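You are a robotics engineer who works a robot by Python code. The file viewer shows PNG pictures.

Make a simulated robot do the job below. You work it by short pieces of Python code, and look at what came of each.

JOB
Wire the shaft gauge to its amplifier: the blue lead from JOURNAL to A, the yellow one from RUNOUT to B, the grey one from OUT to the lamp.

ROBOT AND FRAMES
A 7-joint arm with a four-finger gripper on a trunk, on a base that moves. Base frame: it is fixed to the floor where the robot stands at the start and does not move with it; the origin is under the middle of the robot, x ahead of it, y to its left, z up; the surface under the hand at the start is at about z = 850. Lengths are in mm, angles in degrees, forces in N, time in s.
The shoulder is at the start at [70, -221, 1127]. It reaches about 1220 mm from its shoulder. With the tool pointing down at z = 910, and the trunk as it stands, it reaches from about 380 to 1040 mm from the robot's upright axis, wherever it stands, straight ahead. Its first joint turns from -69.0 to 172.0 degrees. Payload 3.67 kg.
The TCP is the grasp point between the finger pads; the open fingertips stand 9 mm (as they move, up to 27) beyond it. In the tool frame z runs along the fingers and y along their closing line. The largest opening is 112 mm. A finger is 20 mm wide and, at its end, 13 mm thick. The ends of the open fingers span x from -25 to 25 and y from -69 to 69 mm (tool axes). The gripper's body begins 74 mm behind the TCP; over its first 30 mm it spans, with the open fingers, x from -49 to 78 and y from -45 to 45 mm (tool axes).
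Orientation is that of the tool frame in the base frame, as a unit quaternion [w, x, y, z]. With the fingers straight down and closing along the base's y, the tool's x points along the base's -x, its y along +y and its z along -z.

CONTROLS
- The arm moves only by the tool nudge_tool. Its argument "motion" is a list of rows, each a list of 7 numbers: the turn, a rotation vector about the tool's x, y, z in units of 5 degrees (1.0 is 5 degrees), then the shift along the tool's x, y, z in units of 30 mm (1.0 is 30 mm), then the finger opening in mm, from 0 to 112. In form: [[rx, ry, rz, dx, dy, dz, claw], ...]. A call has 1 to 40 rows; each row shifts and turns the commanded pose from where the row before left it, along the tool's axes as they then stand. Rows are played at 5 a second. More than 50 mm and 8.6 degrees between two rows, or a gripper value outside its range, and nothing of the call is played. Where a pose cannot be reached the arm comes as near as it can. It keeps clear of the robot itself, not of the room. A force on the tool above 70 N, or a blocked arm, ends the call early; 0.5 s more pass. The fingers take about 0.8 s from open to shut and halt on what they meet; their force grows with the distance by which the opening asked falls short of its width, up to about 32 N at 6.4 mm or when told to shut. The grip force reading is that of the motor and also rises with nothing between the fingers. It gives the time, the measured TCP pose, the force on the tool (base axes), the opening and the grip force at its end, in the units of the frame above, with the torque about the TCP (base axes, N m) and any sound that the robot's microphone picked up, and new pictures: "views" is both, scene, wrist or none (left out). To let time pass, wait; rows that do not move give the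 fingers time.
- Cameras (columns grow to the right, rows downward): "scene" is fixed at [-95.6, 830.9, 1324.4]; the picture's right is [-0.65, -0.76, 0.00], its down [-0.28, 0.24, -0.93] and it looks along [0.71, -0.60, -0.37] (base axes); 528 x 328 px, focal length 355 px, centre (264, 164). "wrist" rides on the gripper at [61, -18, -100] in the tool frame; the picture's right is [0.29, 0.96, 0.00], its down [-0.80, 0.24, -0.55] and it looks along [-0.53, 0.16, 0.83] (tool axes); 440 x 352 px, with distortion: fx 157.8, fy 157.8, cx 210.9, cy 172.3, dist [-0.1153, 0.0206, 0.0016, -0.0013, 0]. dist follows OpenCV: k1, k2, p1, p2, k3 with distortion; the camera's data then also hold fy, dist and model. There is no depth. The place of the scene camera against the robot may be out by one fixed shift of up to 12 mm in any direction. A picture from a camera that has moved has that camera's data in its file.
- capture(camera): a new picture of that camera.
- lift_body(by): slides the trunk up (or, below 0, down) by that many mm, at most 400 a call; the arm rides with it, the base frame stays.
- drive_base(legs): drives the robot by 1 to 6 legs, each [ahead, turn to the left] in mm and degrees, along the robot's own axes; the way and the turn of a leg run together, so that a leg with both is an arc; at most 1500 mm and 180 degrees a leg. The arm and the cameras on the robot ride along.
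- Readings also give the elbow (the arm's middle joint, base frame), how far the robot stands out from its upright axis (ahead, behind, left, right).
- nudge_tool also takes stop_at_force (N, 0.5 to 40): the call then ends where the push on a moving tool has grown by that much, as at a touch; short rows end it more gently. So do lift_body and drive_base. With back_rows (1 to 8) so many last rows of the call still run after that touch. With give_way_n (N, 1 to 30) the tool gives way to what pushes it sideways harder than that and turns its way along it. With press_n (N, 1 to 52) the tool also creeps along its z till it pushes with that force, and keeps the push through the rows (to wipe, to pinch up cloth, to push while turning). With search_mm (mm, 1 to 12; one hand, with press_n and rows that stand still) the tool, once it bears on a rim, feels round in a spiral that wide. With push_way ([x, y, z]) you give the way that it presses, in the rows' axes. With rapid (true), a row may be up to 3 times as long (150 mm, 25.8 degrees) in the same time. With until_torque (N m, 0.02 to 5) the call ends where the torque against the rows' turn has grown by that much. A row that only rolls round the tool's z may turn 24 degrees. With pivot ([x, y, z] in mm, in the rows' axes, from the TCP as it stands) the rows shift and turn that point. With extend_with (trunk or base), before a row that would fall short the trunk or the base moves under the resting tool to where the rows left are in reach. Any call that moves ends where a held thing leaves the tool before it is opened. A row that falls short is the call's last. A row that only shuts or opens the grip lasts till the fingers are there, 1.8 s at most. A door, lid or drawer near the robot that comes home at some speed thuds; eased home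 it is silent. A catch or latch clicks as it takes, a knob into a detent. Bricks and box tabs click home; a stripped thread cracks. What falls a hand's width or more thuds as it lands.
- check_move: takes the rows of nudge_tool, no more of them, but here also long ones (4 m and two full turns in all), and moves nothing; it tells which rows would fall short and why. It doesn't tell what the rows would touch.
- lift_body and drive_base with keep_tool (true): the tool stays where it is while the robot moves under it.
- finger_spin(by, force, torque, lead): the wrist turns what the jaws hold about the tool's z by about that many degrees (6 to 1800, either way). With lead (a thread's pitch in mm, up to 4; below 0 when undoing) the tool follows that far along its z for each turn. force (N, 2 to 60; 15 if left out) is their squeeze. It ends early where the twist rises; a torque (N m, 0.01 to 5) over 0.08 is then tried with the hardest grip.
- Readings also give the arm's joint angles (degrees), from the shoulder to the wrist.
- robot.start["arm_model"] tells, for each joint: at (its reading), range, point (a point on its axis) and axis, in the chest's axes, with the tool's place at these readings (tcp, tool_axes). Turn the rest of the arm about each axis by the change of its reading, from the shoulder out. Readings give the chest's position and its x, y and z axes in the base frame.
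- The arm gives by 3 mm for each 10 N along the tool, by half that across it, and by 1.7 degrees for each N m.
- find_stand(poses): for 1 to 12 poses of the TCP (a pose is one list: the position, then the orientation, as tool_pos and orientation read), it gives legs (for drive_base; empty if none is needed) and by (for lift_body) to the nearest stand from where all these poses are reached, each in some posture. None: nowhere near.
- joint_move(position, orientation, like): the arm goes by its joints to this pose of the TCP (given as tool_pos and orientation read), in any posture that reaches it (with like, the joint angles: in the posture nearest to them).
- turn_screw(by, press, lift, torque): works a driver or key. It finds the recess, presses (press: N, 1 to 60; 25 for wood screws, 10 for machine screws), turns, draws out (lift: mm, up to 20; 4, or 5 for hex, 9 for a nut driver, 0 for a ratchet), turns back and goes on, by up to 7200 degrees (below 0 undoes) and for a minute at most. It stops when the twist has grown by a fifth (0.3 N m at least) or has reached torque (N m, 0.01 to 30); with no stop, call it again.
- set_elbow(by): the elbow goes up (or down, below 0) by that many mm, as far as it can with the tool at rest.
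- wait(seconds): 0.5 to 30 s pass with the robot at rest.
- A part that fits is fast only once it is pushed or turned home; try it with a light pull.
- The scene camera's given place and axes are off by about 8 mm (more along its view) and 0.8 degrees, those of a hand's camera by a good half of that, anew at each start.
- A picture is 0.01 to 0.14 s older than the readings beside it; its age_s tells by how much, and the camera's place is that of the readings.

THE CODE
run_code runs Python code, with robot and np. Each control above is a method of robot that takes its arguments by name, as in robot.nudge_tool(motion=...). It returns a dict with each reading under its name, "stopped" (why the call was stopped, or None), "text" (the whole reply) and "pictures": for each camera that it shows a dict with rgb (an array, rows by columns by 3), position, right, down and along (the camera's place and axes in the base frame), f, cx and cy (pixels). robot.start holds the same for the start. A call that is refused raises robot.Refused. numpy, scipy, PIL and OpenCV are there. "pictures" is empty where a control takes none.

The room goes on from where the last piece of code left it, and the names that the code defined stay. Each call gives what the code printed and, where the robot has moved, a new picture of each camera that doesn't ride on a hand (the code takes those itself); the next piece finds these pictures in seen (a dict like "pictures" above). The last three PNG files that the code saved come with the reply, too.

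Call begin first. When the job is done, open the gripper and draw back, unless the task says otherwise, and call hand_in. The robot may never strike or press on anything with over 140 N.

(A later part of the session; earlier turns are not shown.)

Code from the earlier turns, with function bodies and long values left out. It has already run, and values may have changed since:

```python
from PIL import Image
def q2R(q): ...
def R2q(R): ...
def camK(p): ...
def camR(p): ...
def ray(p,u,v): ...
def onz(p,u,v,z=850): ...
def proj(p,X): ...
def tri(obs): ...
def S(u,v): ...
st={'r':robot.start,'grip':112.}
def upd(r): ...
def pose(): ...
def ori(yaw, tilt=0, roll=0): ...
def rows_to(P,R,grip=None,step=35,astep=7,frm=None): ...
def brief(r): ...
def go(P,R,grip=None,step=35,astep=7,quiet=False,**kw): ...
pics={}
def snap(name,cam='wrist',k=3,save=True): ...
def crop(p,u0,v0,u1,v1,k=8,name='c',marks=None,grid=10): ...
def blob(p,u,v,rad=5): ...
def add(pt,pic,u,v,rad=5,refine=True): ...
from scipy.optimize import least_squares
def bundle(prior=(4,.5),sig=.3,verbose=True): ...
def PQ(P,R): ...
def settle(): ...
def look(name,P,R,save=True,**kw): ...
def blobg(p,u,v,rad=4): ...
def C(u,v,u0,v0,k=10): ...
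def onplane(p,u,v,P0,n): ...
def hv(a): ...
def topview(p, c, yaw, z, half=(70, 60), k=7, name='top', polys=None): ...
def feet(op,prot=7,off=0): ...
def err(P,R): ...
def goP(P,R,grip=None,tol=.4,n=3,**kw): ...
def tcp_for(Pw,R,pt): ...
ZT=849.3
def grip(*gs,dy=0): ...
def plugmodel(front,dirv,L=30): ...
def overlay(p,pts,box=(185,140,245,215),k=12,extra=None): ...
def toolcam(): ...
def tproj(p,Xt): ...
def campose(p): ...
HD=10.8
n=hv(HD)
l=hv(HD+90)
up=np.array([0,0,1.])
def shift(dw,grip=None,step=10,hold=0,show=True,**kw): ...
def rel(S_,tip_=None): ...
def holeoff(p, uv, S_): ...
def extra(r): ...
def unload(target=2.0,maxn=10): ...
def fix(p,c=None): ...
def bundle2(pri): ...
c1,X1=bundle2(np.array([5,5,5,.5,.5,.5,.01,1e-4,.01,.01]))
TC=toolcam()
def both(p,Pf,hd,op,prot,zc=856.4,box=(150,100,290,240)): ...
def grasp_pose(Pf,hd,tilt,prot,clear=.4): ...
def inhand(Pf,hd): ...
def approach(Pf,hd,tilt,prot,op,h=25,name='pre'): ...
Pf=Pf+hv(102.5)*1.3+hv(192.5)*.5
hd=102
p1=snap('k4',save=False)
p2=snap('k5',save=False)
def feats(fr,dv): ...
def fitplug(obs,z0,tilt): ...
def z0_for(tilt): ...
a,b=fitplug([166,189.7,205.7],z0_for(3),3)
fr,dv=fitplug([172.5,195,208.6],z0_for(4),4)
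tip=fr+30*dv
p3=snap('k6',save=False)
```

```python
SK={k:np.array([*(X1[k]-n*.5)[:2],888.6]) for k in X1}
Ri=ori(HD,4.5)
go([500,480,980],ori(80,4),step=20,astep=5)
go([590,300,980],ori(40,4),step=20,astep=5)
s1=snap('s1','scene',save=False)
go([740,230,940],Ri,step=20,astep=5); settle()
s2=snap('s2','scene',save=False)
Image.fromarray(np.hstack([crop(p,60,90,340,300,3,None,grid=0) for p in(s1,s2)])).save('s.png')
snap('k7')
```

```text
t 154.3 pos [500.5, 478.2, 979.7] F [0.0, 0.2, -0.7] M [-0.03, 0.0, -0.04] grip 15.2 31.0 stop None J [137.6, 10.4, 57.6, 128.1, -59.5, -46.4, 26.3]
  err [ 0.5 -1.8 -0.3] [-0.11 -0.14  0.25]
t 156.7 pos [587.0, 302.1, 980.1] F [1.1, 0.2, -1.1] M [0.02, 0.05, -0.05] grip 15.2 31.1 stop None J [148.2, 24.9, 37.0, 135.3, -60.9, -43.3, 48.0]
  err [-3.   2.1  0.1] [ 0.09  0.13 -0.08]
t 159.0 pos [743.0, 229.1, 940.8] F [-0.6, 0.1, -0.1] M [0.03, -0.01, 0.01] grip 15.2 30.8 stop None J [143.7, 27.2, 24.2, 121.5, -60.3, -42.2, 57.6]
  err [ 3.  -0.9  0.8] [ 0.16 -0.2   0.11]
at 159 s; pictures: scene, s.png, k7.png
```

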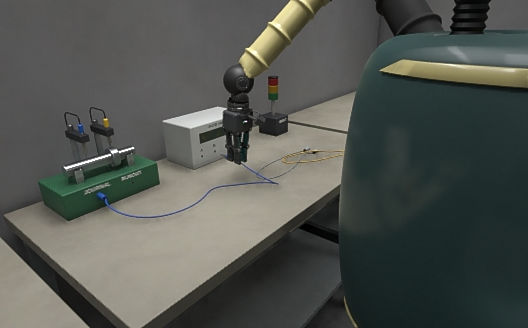

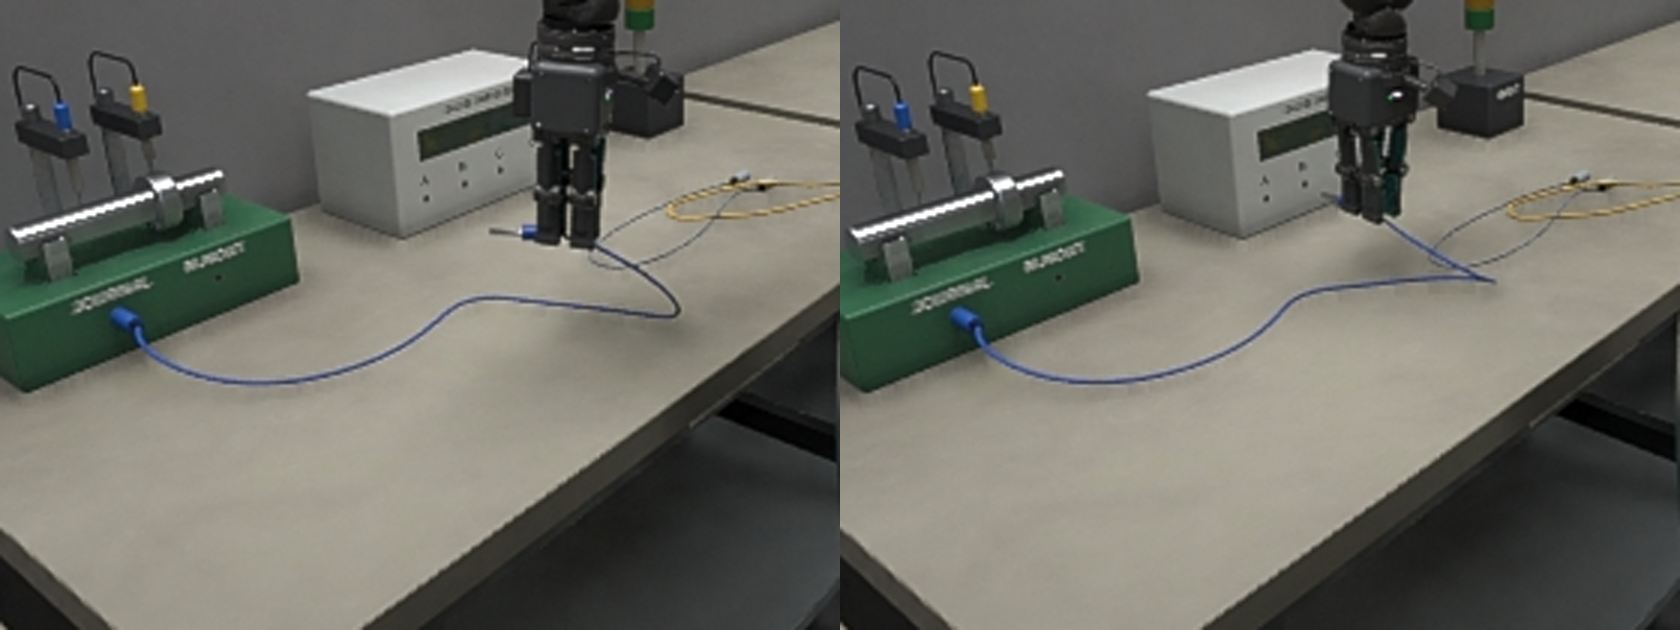

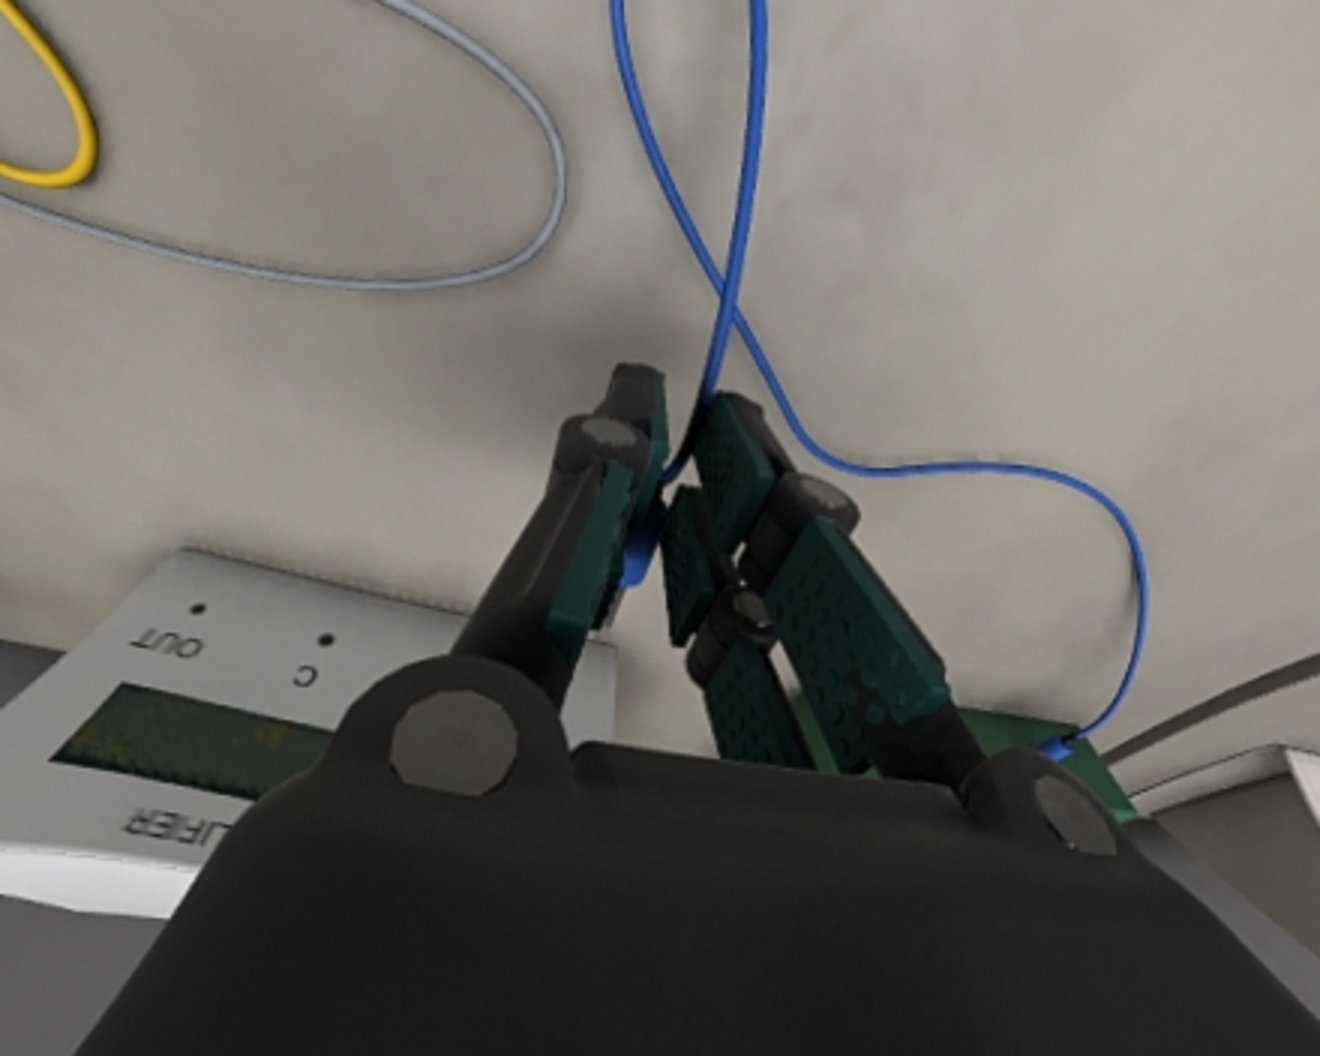

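```python
def preview(k,name,fn=blob):
    S_=SK[k]
    go(tcp_for(S_-n*28-l*8,Ri,tip),Ri,step=15,quiet=True); settle()
    go(tcp_for(S_-n*20-l*8,Ri,tip),Ri,step=5,quiet=True); settle(); p1=snap(name+'1',save=False); rel(S_)
    go(tcp_for(S_-n*6-l*8,Ri,tip),Ri,step=4,quiet=True,stop_at_force=5); settle(); p2=snap(name+'2',save=False); rel(S_)
    for p in (p1,p2):
        uv=fn(p,*proj(fix(p),S_)[0],4); print(np.array(uv),holeoff(p,uv,S_))
    Image.fromarray(np.hstack([overlay(p,plugmodel(fr,dv),(180,150,240,230),12,S_) for p in(p1,p2)])).save('c.png')
preview('A','pa')
```

```text
tip rel socket (in,left,up) [-19.9   -7.42   0.1 ] F [-0.11 -0.59 -0.6 ]
   tip rel socket (in,left,up) [-5.58 -7.26 -0.66] F [0.55 0.2  0.3 ]
[201.83 218.9 ] (array([19.44,  7.29, -0.15]), array([914.08, 254.53, 889.03]))
[204.86 212.32] (array([5.14, 7.12, 0.77]), array([913.97, 255.1 , 889.58]))
at 165 s; pictures: scene, c.png
```

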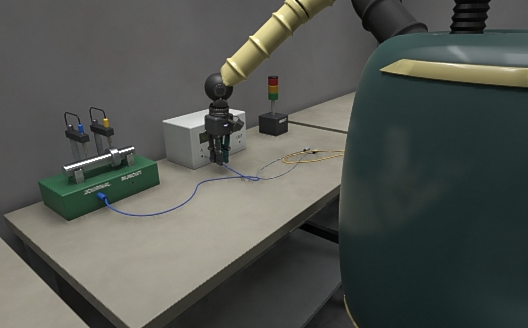

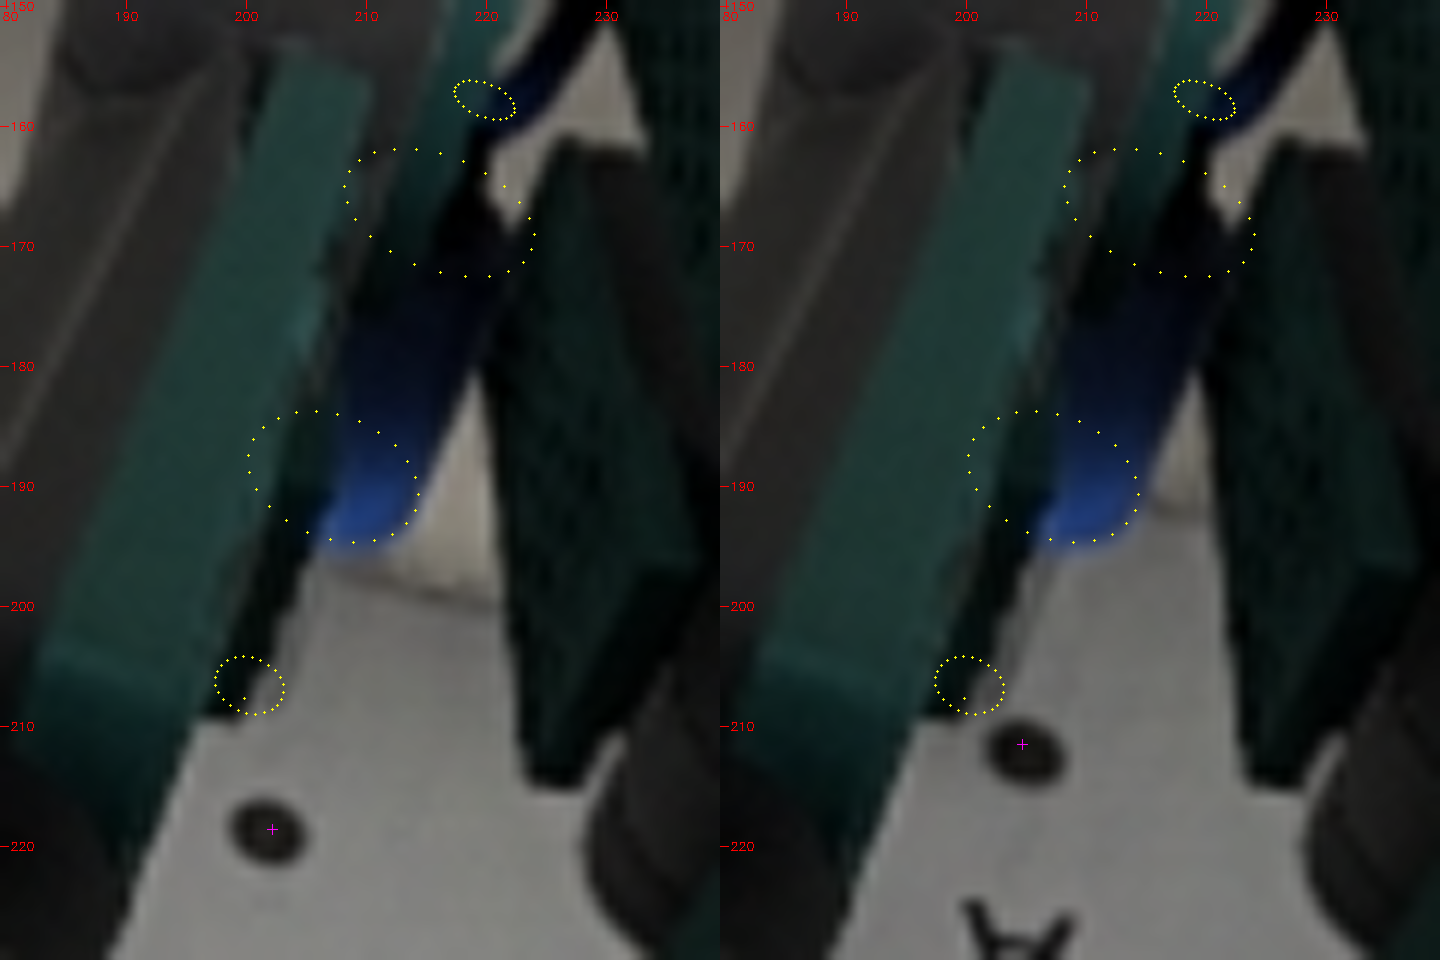

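```python
shift(l*7.2+up*0.7,step=3,hold=2); rel(SK['A'])
r=shift(n*14,step=1,stop_at_force=5); rel(SK['A'])
p=snap('pa3',save=False)
Image.fromarray(overlay(p,plugmodel(fr,dv),(180,150,240,230),12,SK['A'])).save('c.png')
```

```text
t 165.7 pos [838.5, 239.4, 910.7] F [-0.5, -0.1, 0.1] M [-0.04, 0.0, -0.01] grip 15.2 30.5 stop None J [134.4, 26.7, 26.8, 107.8, -58.1, -45.2, 49.8]
   tip rel socket (in,left,up) [-6.27 -0.72  0.74] F [-0.51 -0.    0.1 ]
t 168.8 pos [850.8, 242.2, 911.1] F [-1.6, -1.1, 0.7] M [-0.01, -0.06, -0.08] grip 15.2 30.3 stop None J [133.6, 26.3, 27.1, 105.9, -57.4, -45.7, 48.7]
   tip rel socket (in,left,up) [ 6.38 -0.47  1.26] F [-1.78 -0.78  0.7 ]
at 169 s; pictures: scene, c.png
```

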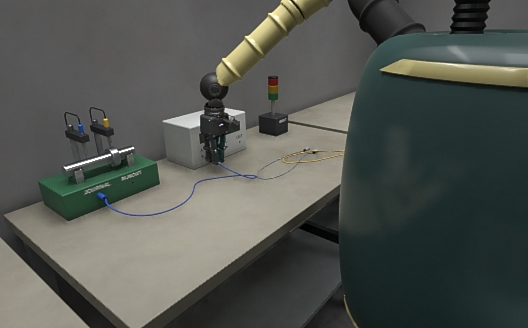

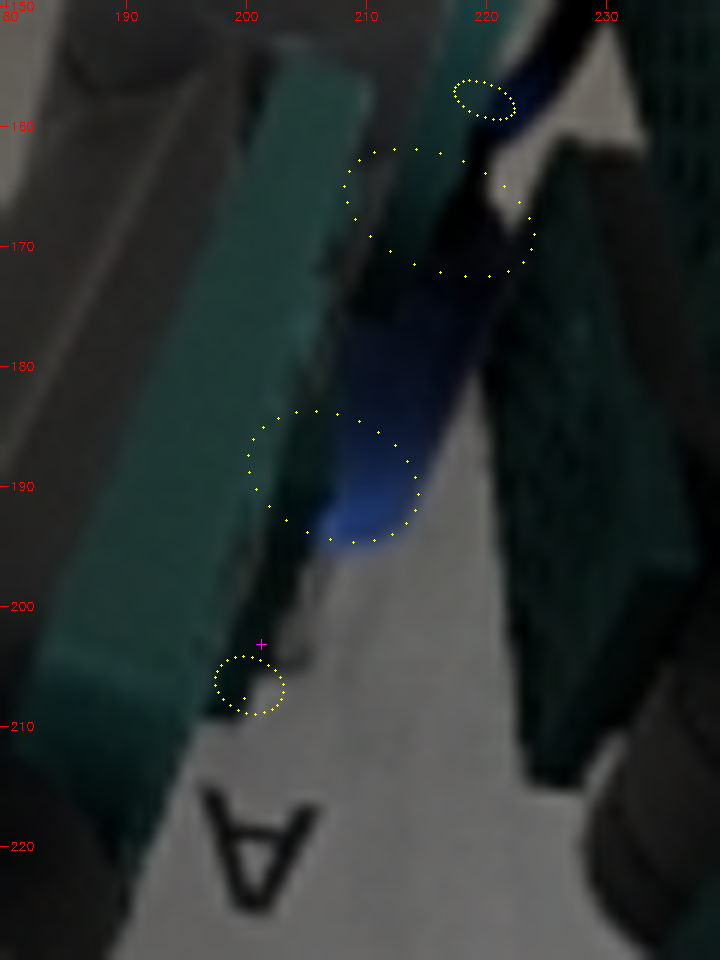

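```python
def depth(k):
    P,R=pose(); return (P+R@tip-SK[k])@n
def push(k,fmax=17,name='push',maxd=34):
    snapd=False
    for i in range(16):
        d=depth(k); s_=3 if d<22 else 1.5
        r=shift(n*s_,step=s_/2,hold=4,show=False); Fm=np.array(r['mean force'])
        print('depth %.1f'%depth(k),'F',np.array([Fm@n,Fm@l,Fm[2]]),'M',r['moment'],r['grip_width'],extra(r))
        snapd|=any('snap' in x for x in extra(r))
        if Fm@n<-fmax or r['stopped'] or depth(k)>maxd or (snapd and Fm@n<-13): break
    rel(SK[k]); p=snap(name,save=False)
    Image.fromarray(overlay(p,plugmodel(fr,dv),(180,150,240,230),12,SK[k])).save('c.png')
    return snapd
push('A')
```

```text
depth 9.6 F [-2.87 -1.56  1.36] M [0.0, -0.04, -0.12] 15.2 []
depth 11.9 F [-2.16 -2.01  1.12] M [0.01, -0.07, -0.13] 15.2 []
depth 14.9 F [-2.74 -0.5   0.89] M [-0.01, -0.01, -0.02] 15.2 []
depth 16.9 F [-6.96 -1.6   1.94] M [-0.03, -0.01, -0.11] 15.2 []
depth 17.3 F [-12.07  -1.57   2.43] M [-0.06, 0.11, -0.12] 15.2 []
depth 22.4 F [-8.99 -0.7   1.45] M [-0.01, 0.12, -0.03] 15.2 []
depth 23.7 F [-8.73 -0.57  2.72] M [-0.03, 0.02, -0.07] 15.2 []
depth 25.0 F [-8.5  -0.49  1.55] M [-0.04, 0.09, -0.07] 15.2 []
depth 25.1 F [-8.97 -0.73  0.84] M [-0.02, 0.14, 0.01] 15.2 []
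depth 28.7 F [-10.6   -1.12   0.5 ] M [0.01, 0.2, 0.07] 15.2 ['heard: snap']
depth 29.2 F [-14.63  -2.27   0.48] M [0.02, 0.34, 0.04] 15.2 []
   tip rel socket (in,left,up) [29.22  0.41  2.05] F [-9.26  0.55 -3.1 ]
at 183 s; pictures: scene, c.png
```

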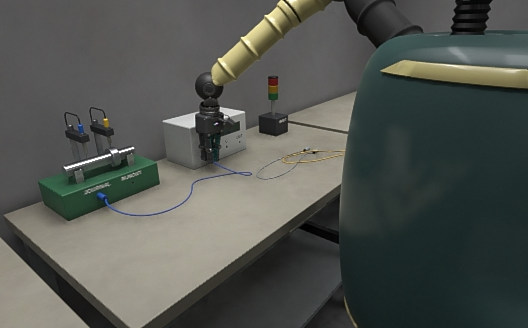

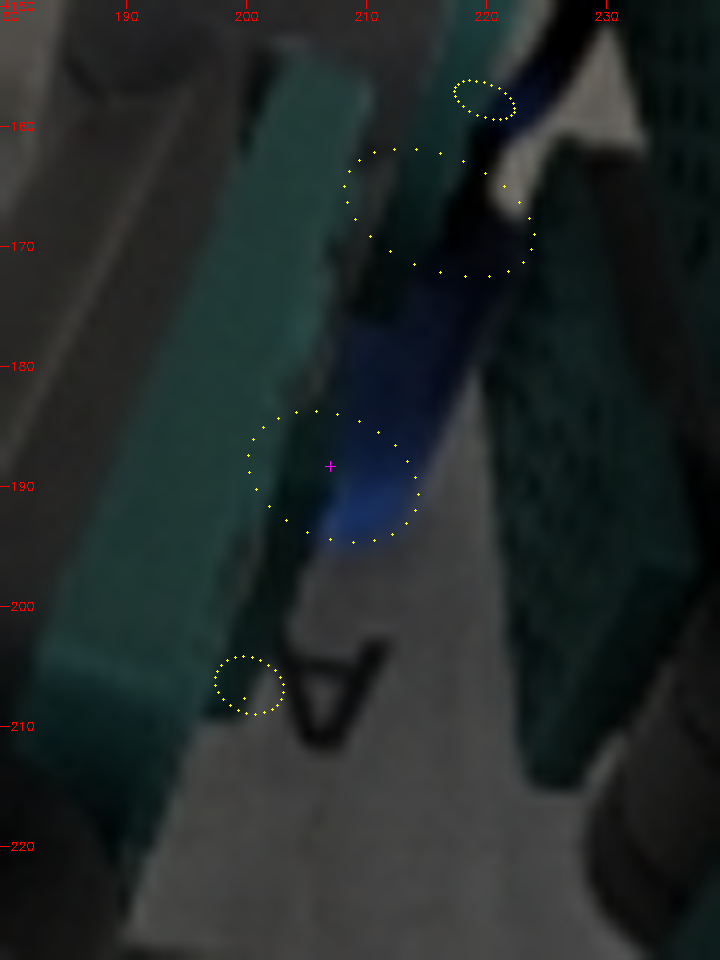

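```python
def release(k,name,op=34):
    unload(2.5); rel(SK[k])
    shift(n*.7,hold=2,show=False)
    grip(20,28,op)
    shift(up*45-n*3,step=10,stop_at_force=8,show=False); shift(-n*40+up*5,step=20,show=False); grip(80); settle()
    p=snap(name,save=False); crop(p,110,80,320,250,6,'c')
release('A','ra')
```

```text
axial force 3.4779850184929773
   tip rel socket (in,left,up) [27.49 -0.03  0.35] F [ 2.22 -0.12  0.8 ]
t 193.7 pos [871.5, 247.0, 910.5] F [-0.4, 1.1, -0.4] M [0.0, -0.03, 0.02] grip 33.6 0.0 stop None J [131.8, 26.2, 28.3, 102.7, -56.8, -47.3, 47.3]
t 197.8 pos [829.7, 239.4, 959.3] F [0.0, 0.5, 0.5] M [0.02, -0.01, 0.01] grip 80.5 0.1 stop None J [138.5, 28.1, 28.3, 108.8, -56.2, -49.5, 49.2]
at 198 s; pictures: scene, c.png
```

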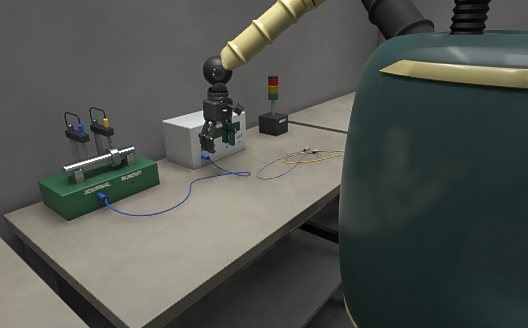

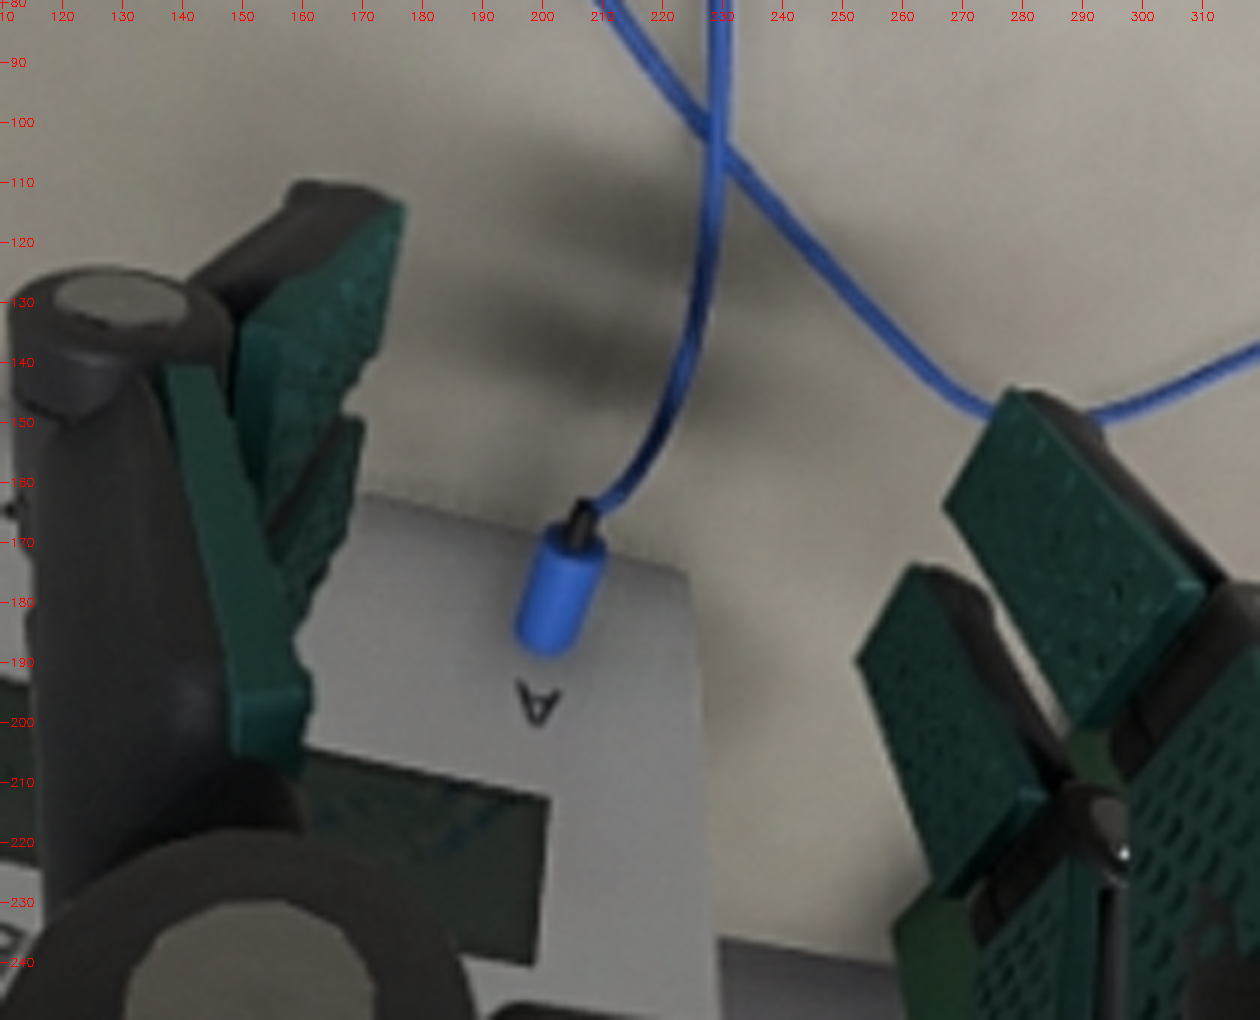

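```python
go([740,120,1020],ori(-10,3),grip=112)
print(robot.check_move(motion=rows_to([650,-200,1000],ori(-112,0)))['text'])
look('y0',[650,-200,1000],ori(-112,0))
```

```text
t 199.8 pos [738.9, 119.0, 1019.3] F [0.8, 0.1, 1.2] M [-0.02, 0.01, 0.0] grip 112.0 0.1 stop None J [157.3, 35.9, 15.8, 122.5, -54.1, -52.2, 63.9]
  err [-1.1 -1.  -0.7] [ 0.15 -0.    0.02]
every row is in reach
t 203.2 pos [649.9, -201.5, 1001.6] F [-0.9, -0.1, 0.5] M [0.01, 0.01, 0.03] grip 112.0 0.1 stop None J [166.1, 16.6, -40.5, 124.1, -5.8, -34.7, 87.2]
  err [-0.1 -1.5  1.6] [-0.22  0.13  0.08]
at 204 s; pictures: scene, y0.png
```

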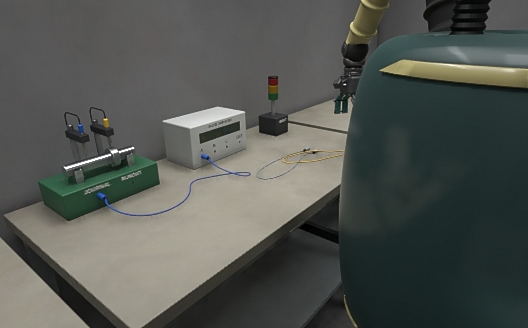

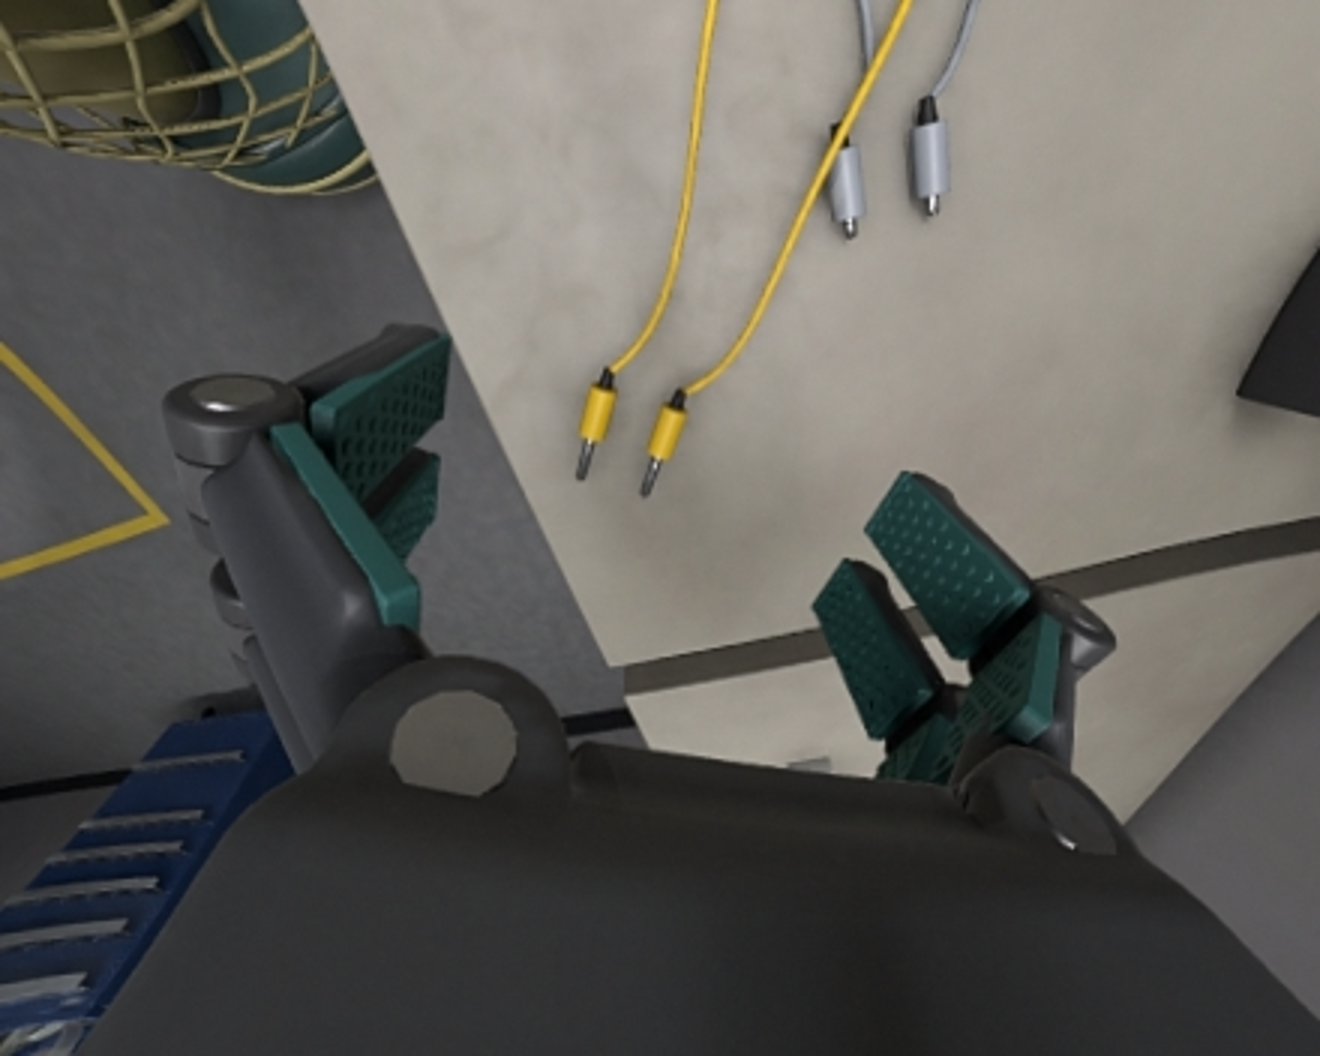

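```python
p=fix(pics['y0'])
for uv in [(662,457),(674,406),(647,493),(593,439),(603,388),(582,476)]: print(onz(p,*S(*uv),856.4))
Pf=onz(p,*S(662,457),856.4)
look('y1',[Pf[0]-10,Pf[1]-8,922],ori(-112,0),save=False)
look('y2',[Pf[0],Pf[1]-5,922],ori(-60,-5),save=False)
Image.fromarray(np.hstack([topview(fix(pics[nm]),Pf,-112,856.4,half=(80,60),name=None,polys=feet(34)) for nm in('y1','y2')])).save('top.png')
```

```text
[ 652.89 -259.92  856.4 ]
[ 661.01 -230.44  856.4 ]
[ 642.74 -282.69  856.4 ]
[ 615.89 -245.57  856.4 ]
[ 624.95 -217.4   856.4 ]
[ 606.41 -268.    856.4 ]
t 204.9 pos [642.8, -265.9, 923.0] F [-0.2, 0.5, 0.7] M [-0.02, 0.04, 0.01] grip 112.0 0.0 stop None J [161.0, 25.5, -44.6, 121.1, -7.6, -27.9, 82.4]
  err [-0.09  2.02  1.  ] [-0.16  0.03  0.08]
t 207.4 pos [653.8, -266.1, 921.8] F [-0.2, -0.6, 0.1] M [0.01, 0.03, 0.02] grip 112.0 0.0 stop None J [163.0, 29.8, -42.7, 117.5, -11.8, -34.7, 34.0]
  err [ 0.91 -1.18 -0.2 ] [0.03 0.01 0.1 ]
at 208 s; pictures: scene, top.png
```

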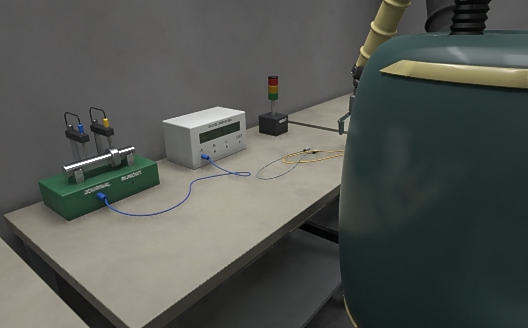

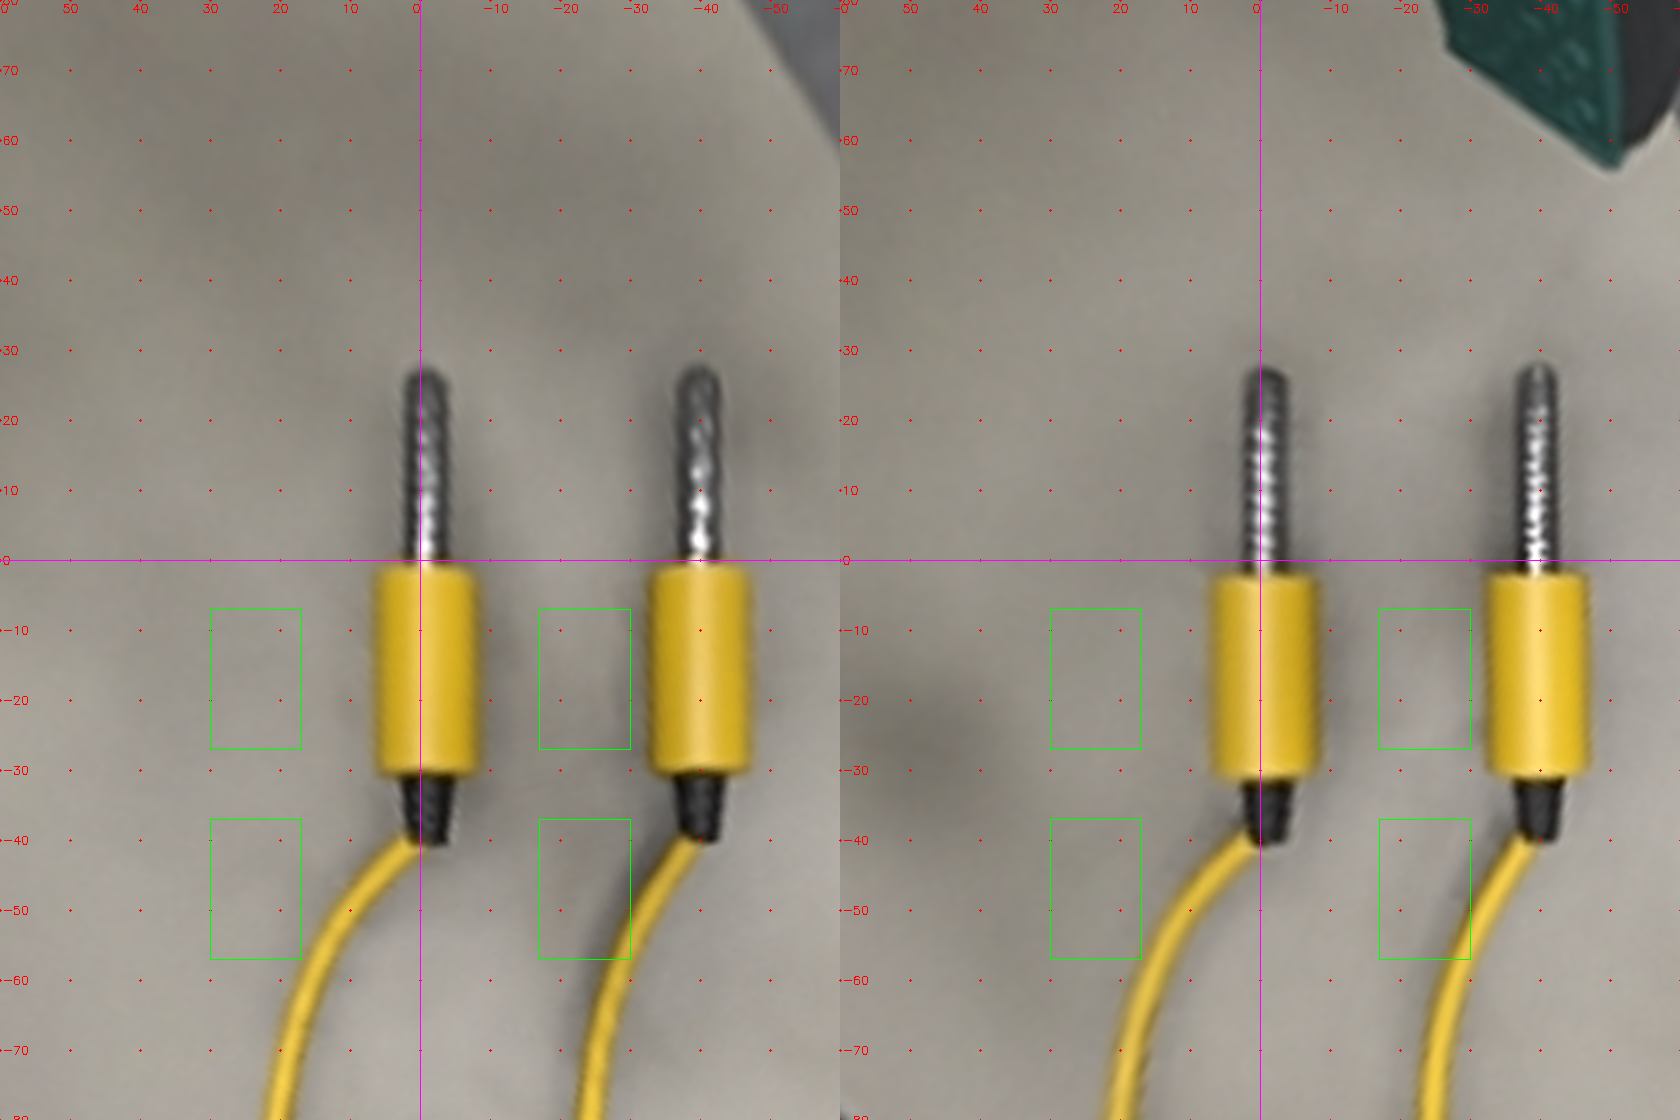

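```python
hd=-112; Pf=Pf-hv(hd)*2.2-hv(hd+90)*.8
PfY2=Pf-hv(hd+90)*39
go([660,-240,930],ori(hd,3),grip=30)
Pq=Pf+hv(hd+90)*4.5
approach(Pq,hd,3,5,30)
```

```text
t 210.8 pos [659.6, -239.6, 930.7] F [0.5, 0.2, -1.3] M [0.0, 0.0, -0.02] grip 29.9 0.0 stop None J [153.1, 16.0, -44.2, 121.7, 10.8, -28.2, 69.8]
  err [-0.4  0.4  0.7] [0.05 0.08 0.39]
t 216.3 pos [668.2, -229.6, 878.1] F [-0.4, -0.5, -0.1] M [0.01, -0.02, 0.0] grip 29.9 0.0 stop None J [148.4, 19.0, -41.0, 121.5, 12.4, -22.6, 69.9]
None
   pad corner rel plug front: along -5.5 left -0.6; rear tip clearance 0.5
at 216 s; pictures: scene, top.png
```

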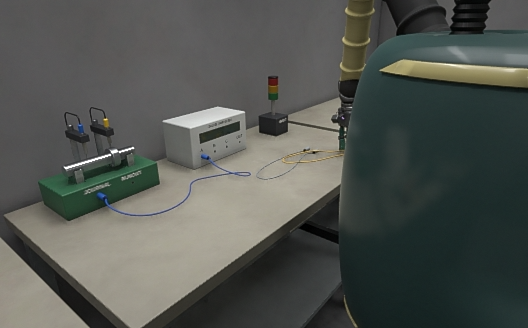

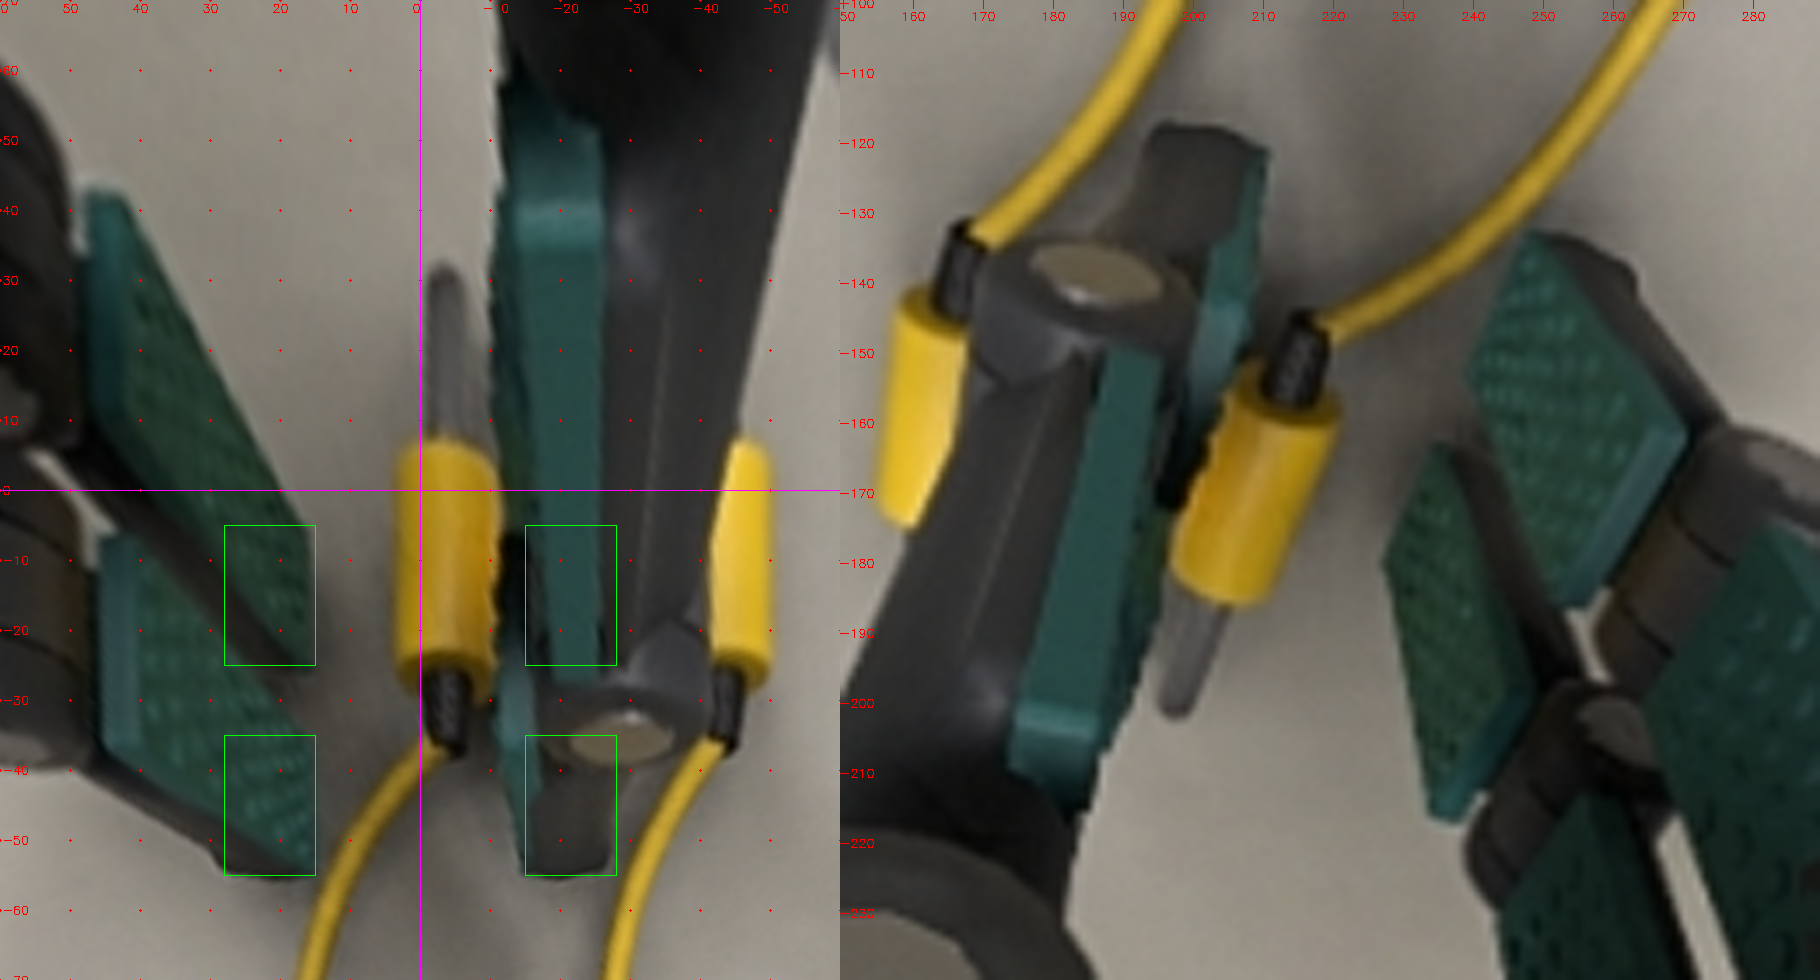

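```python
def touchdown(maxn=6):
    for i in range(maxn):
        r=shift(-up*.6,hold=4,show=False); Fz=r['mean force'][2]; print('z',r['tool_pos'][2],'Fz',Fz)
        if Fz>1.3: break
    shift(up*min(1.2,.3+Fz*.3),hold=2,show=False)
def close(dy=0,op=None):
    op=op or st['grip']; gs=list(np.arange(op-5,16,-5)); k=len(gs)
    rows=[[0,0,0,0,dy/30/k,0,float(g)] for g in gs]+[[0,0,0,0,0,0,float(g)] for g in (12,0,0)]
    r=upd(robot.nudge_tool(motion=rows)); st['grip']=0.; brief(r); settle()
touchdown()
close(-4.5)
p2=snap('y4',save=False)
shift(up*35,step=8); settle(); p3=snap('y5',save=False)
Image.fromarray(np.hstack([crop(p,180,150,240,230,12,None,grid=5) for p in (p2,p3)])).save('c.png')
```

```text
z 878.0 Fz 0.98
z 877.9 Fz 3.4
t 220.5 pos [664.6, -228.9, 877.9] F [-0.3, 0.8, -0.1] M [0.0, 0.05, -0.03] grip 15.3 31.2 stop None J [148.5, 19.0, -41.0, 121.8, 12.4, -22.6, 69.9]
t 222.5 pos [665.4, -228.4, 911.1] F [-0.5, -0.1, 0.3] M [-0.02, 0.01, -0.01] grip 15.0 30.7 stop None J [151.1, 16.5, -42.6, 122.0, 12.4, -26.1, 69.8]
at 223 s; pictures: scene, c.png
```

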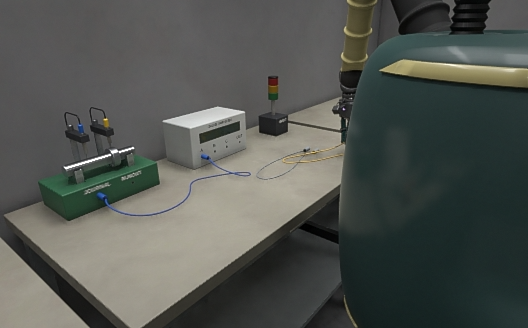

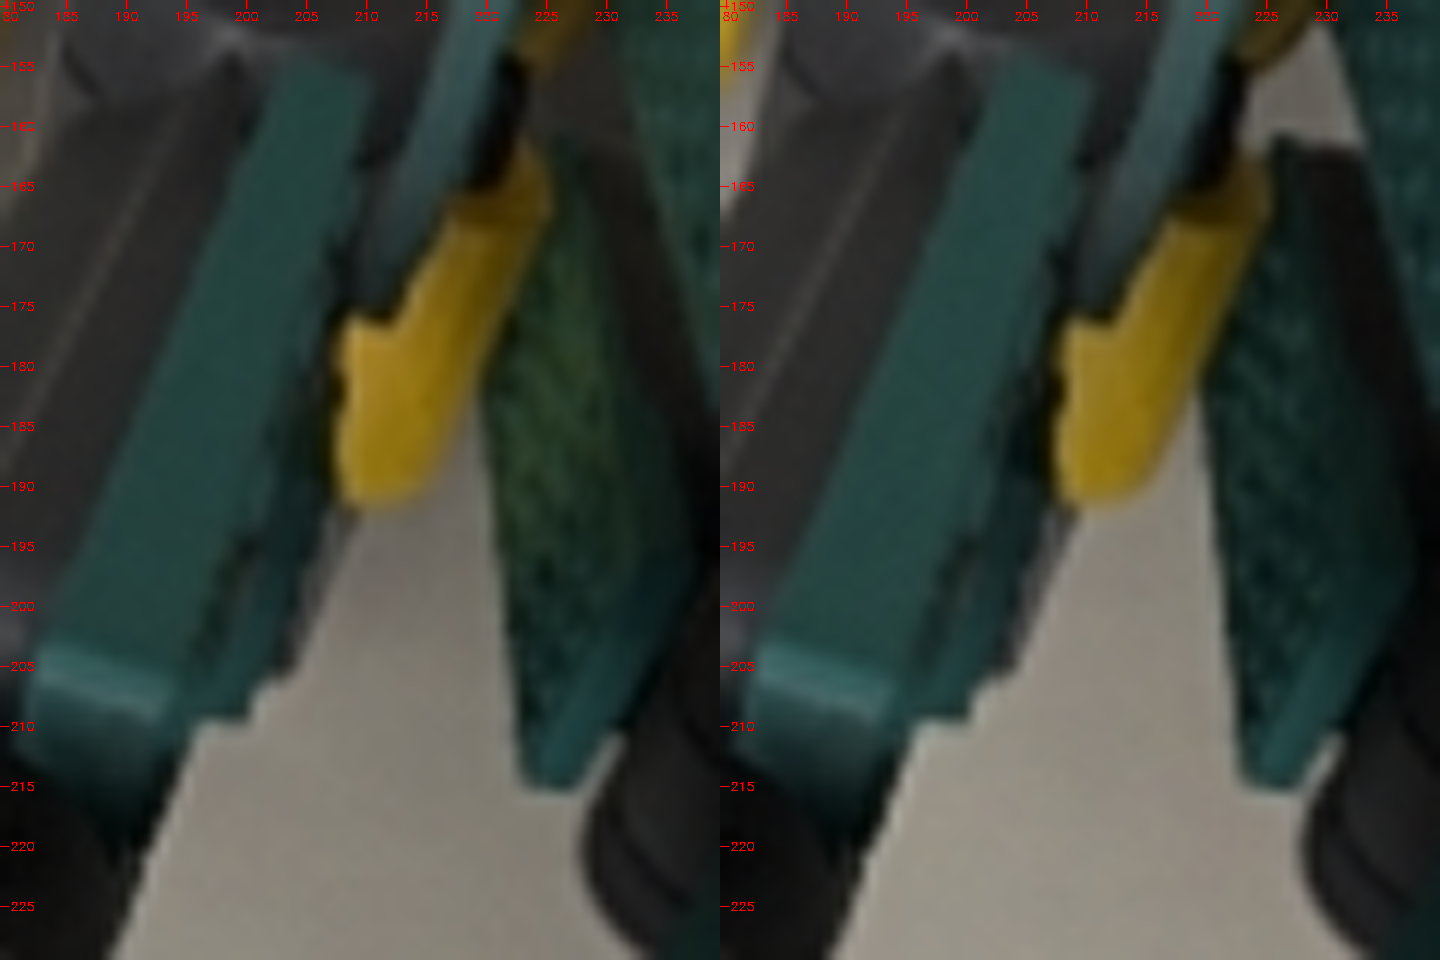

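```python
fr,dv=fitplug([168.2,191.3,206.5],z0_for(3),3); tip=fr+30*dv; print(tip)
Ri=ori(HD,3.5)
go([690,-170,1010],ori(-90,3),step=20,astep=5)
go([690,0,1040],ori(-40,3),step=20,astep=5); s1=snap('s1','scene',save=False)
go([660,180,1020],ori(11,3),step=20,astep=5); settle(); s2=snap('s2','scene',save=False)
Image.fromarray(np.hstack([crop(p,170,70,370,230,4,None,grid=0) for p in(s1,s2)])).save('s.png')
snap('y6')
```

```text
fit [-33.75  23.09   4.35] [-0.44  0.42  0.19  0.24  0.9 ]
[-63.66   0.    25.36]
t 224.7 pos [687.3, -169.8, 1011.6] F [0.7, 0.7, 0.1] M [0.03, 0.01, -0.04] grip 15.0 30.6 stop None J [159.8, 8.9, -38.6, 122.2, 5.5, -35.2, 60.2]
  err [-2.7  0.2  1.6] [-0.08 -0.17 -0.16]
t 227.4 pos [691.7, -0.8, 1040.6] F [1.2, -1.0, 0.6] M [0.08, 0.0, 0.0] grip 15.0 30.4 stop None J [167.1, 7.3, -18.4, 127.6, -7.0, -35.6, 39.7]
  err [ 1.7 -0.8  0.6] [ 0.49  0.02 -0.02]
t 230.2 pos [658.3, 181.5, 1017.5] F [-0.4, -0.5, -0.3] M [0.01, -0.03, -0.02] grip 15.0 30.9 stop None J [164.5, 8.2, 5.6, 131.6, -19.4, -31.8, 22.1]
  err [-1.7  1.5 -2.5] [-0.38 -0.26  0.01]
at 231 s; pictures: scene, s.png, y6.png
```

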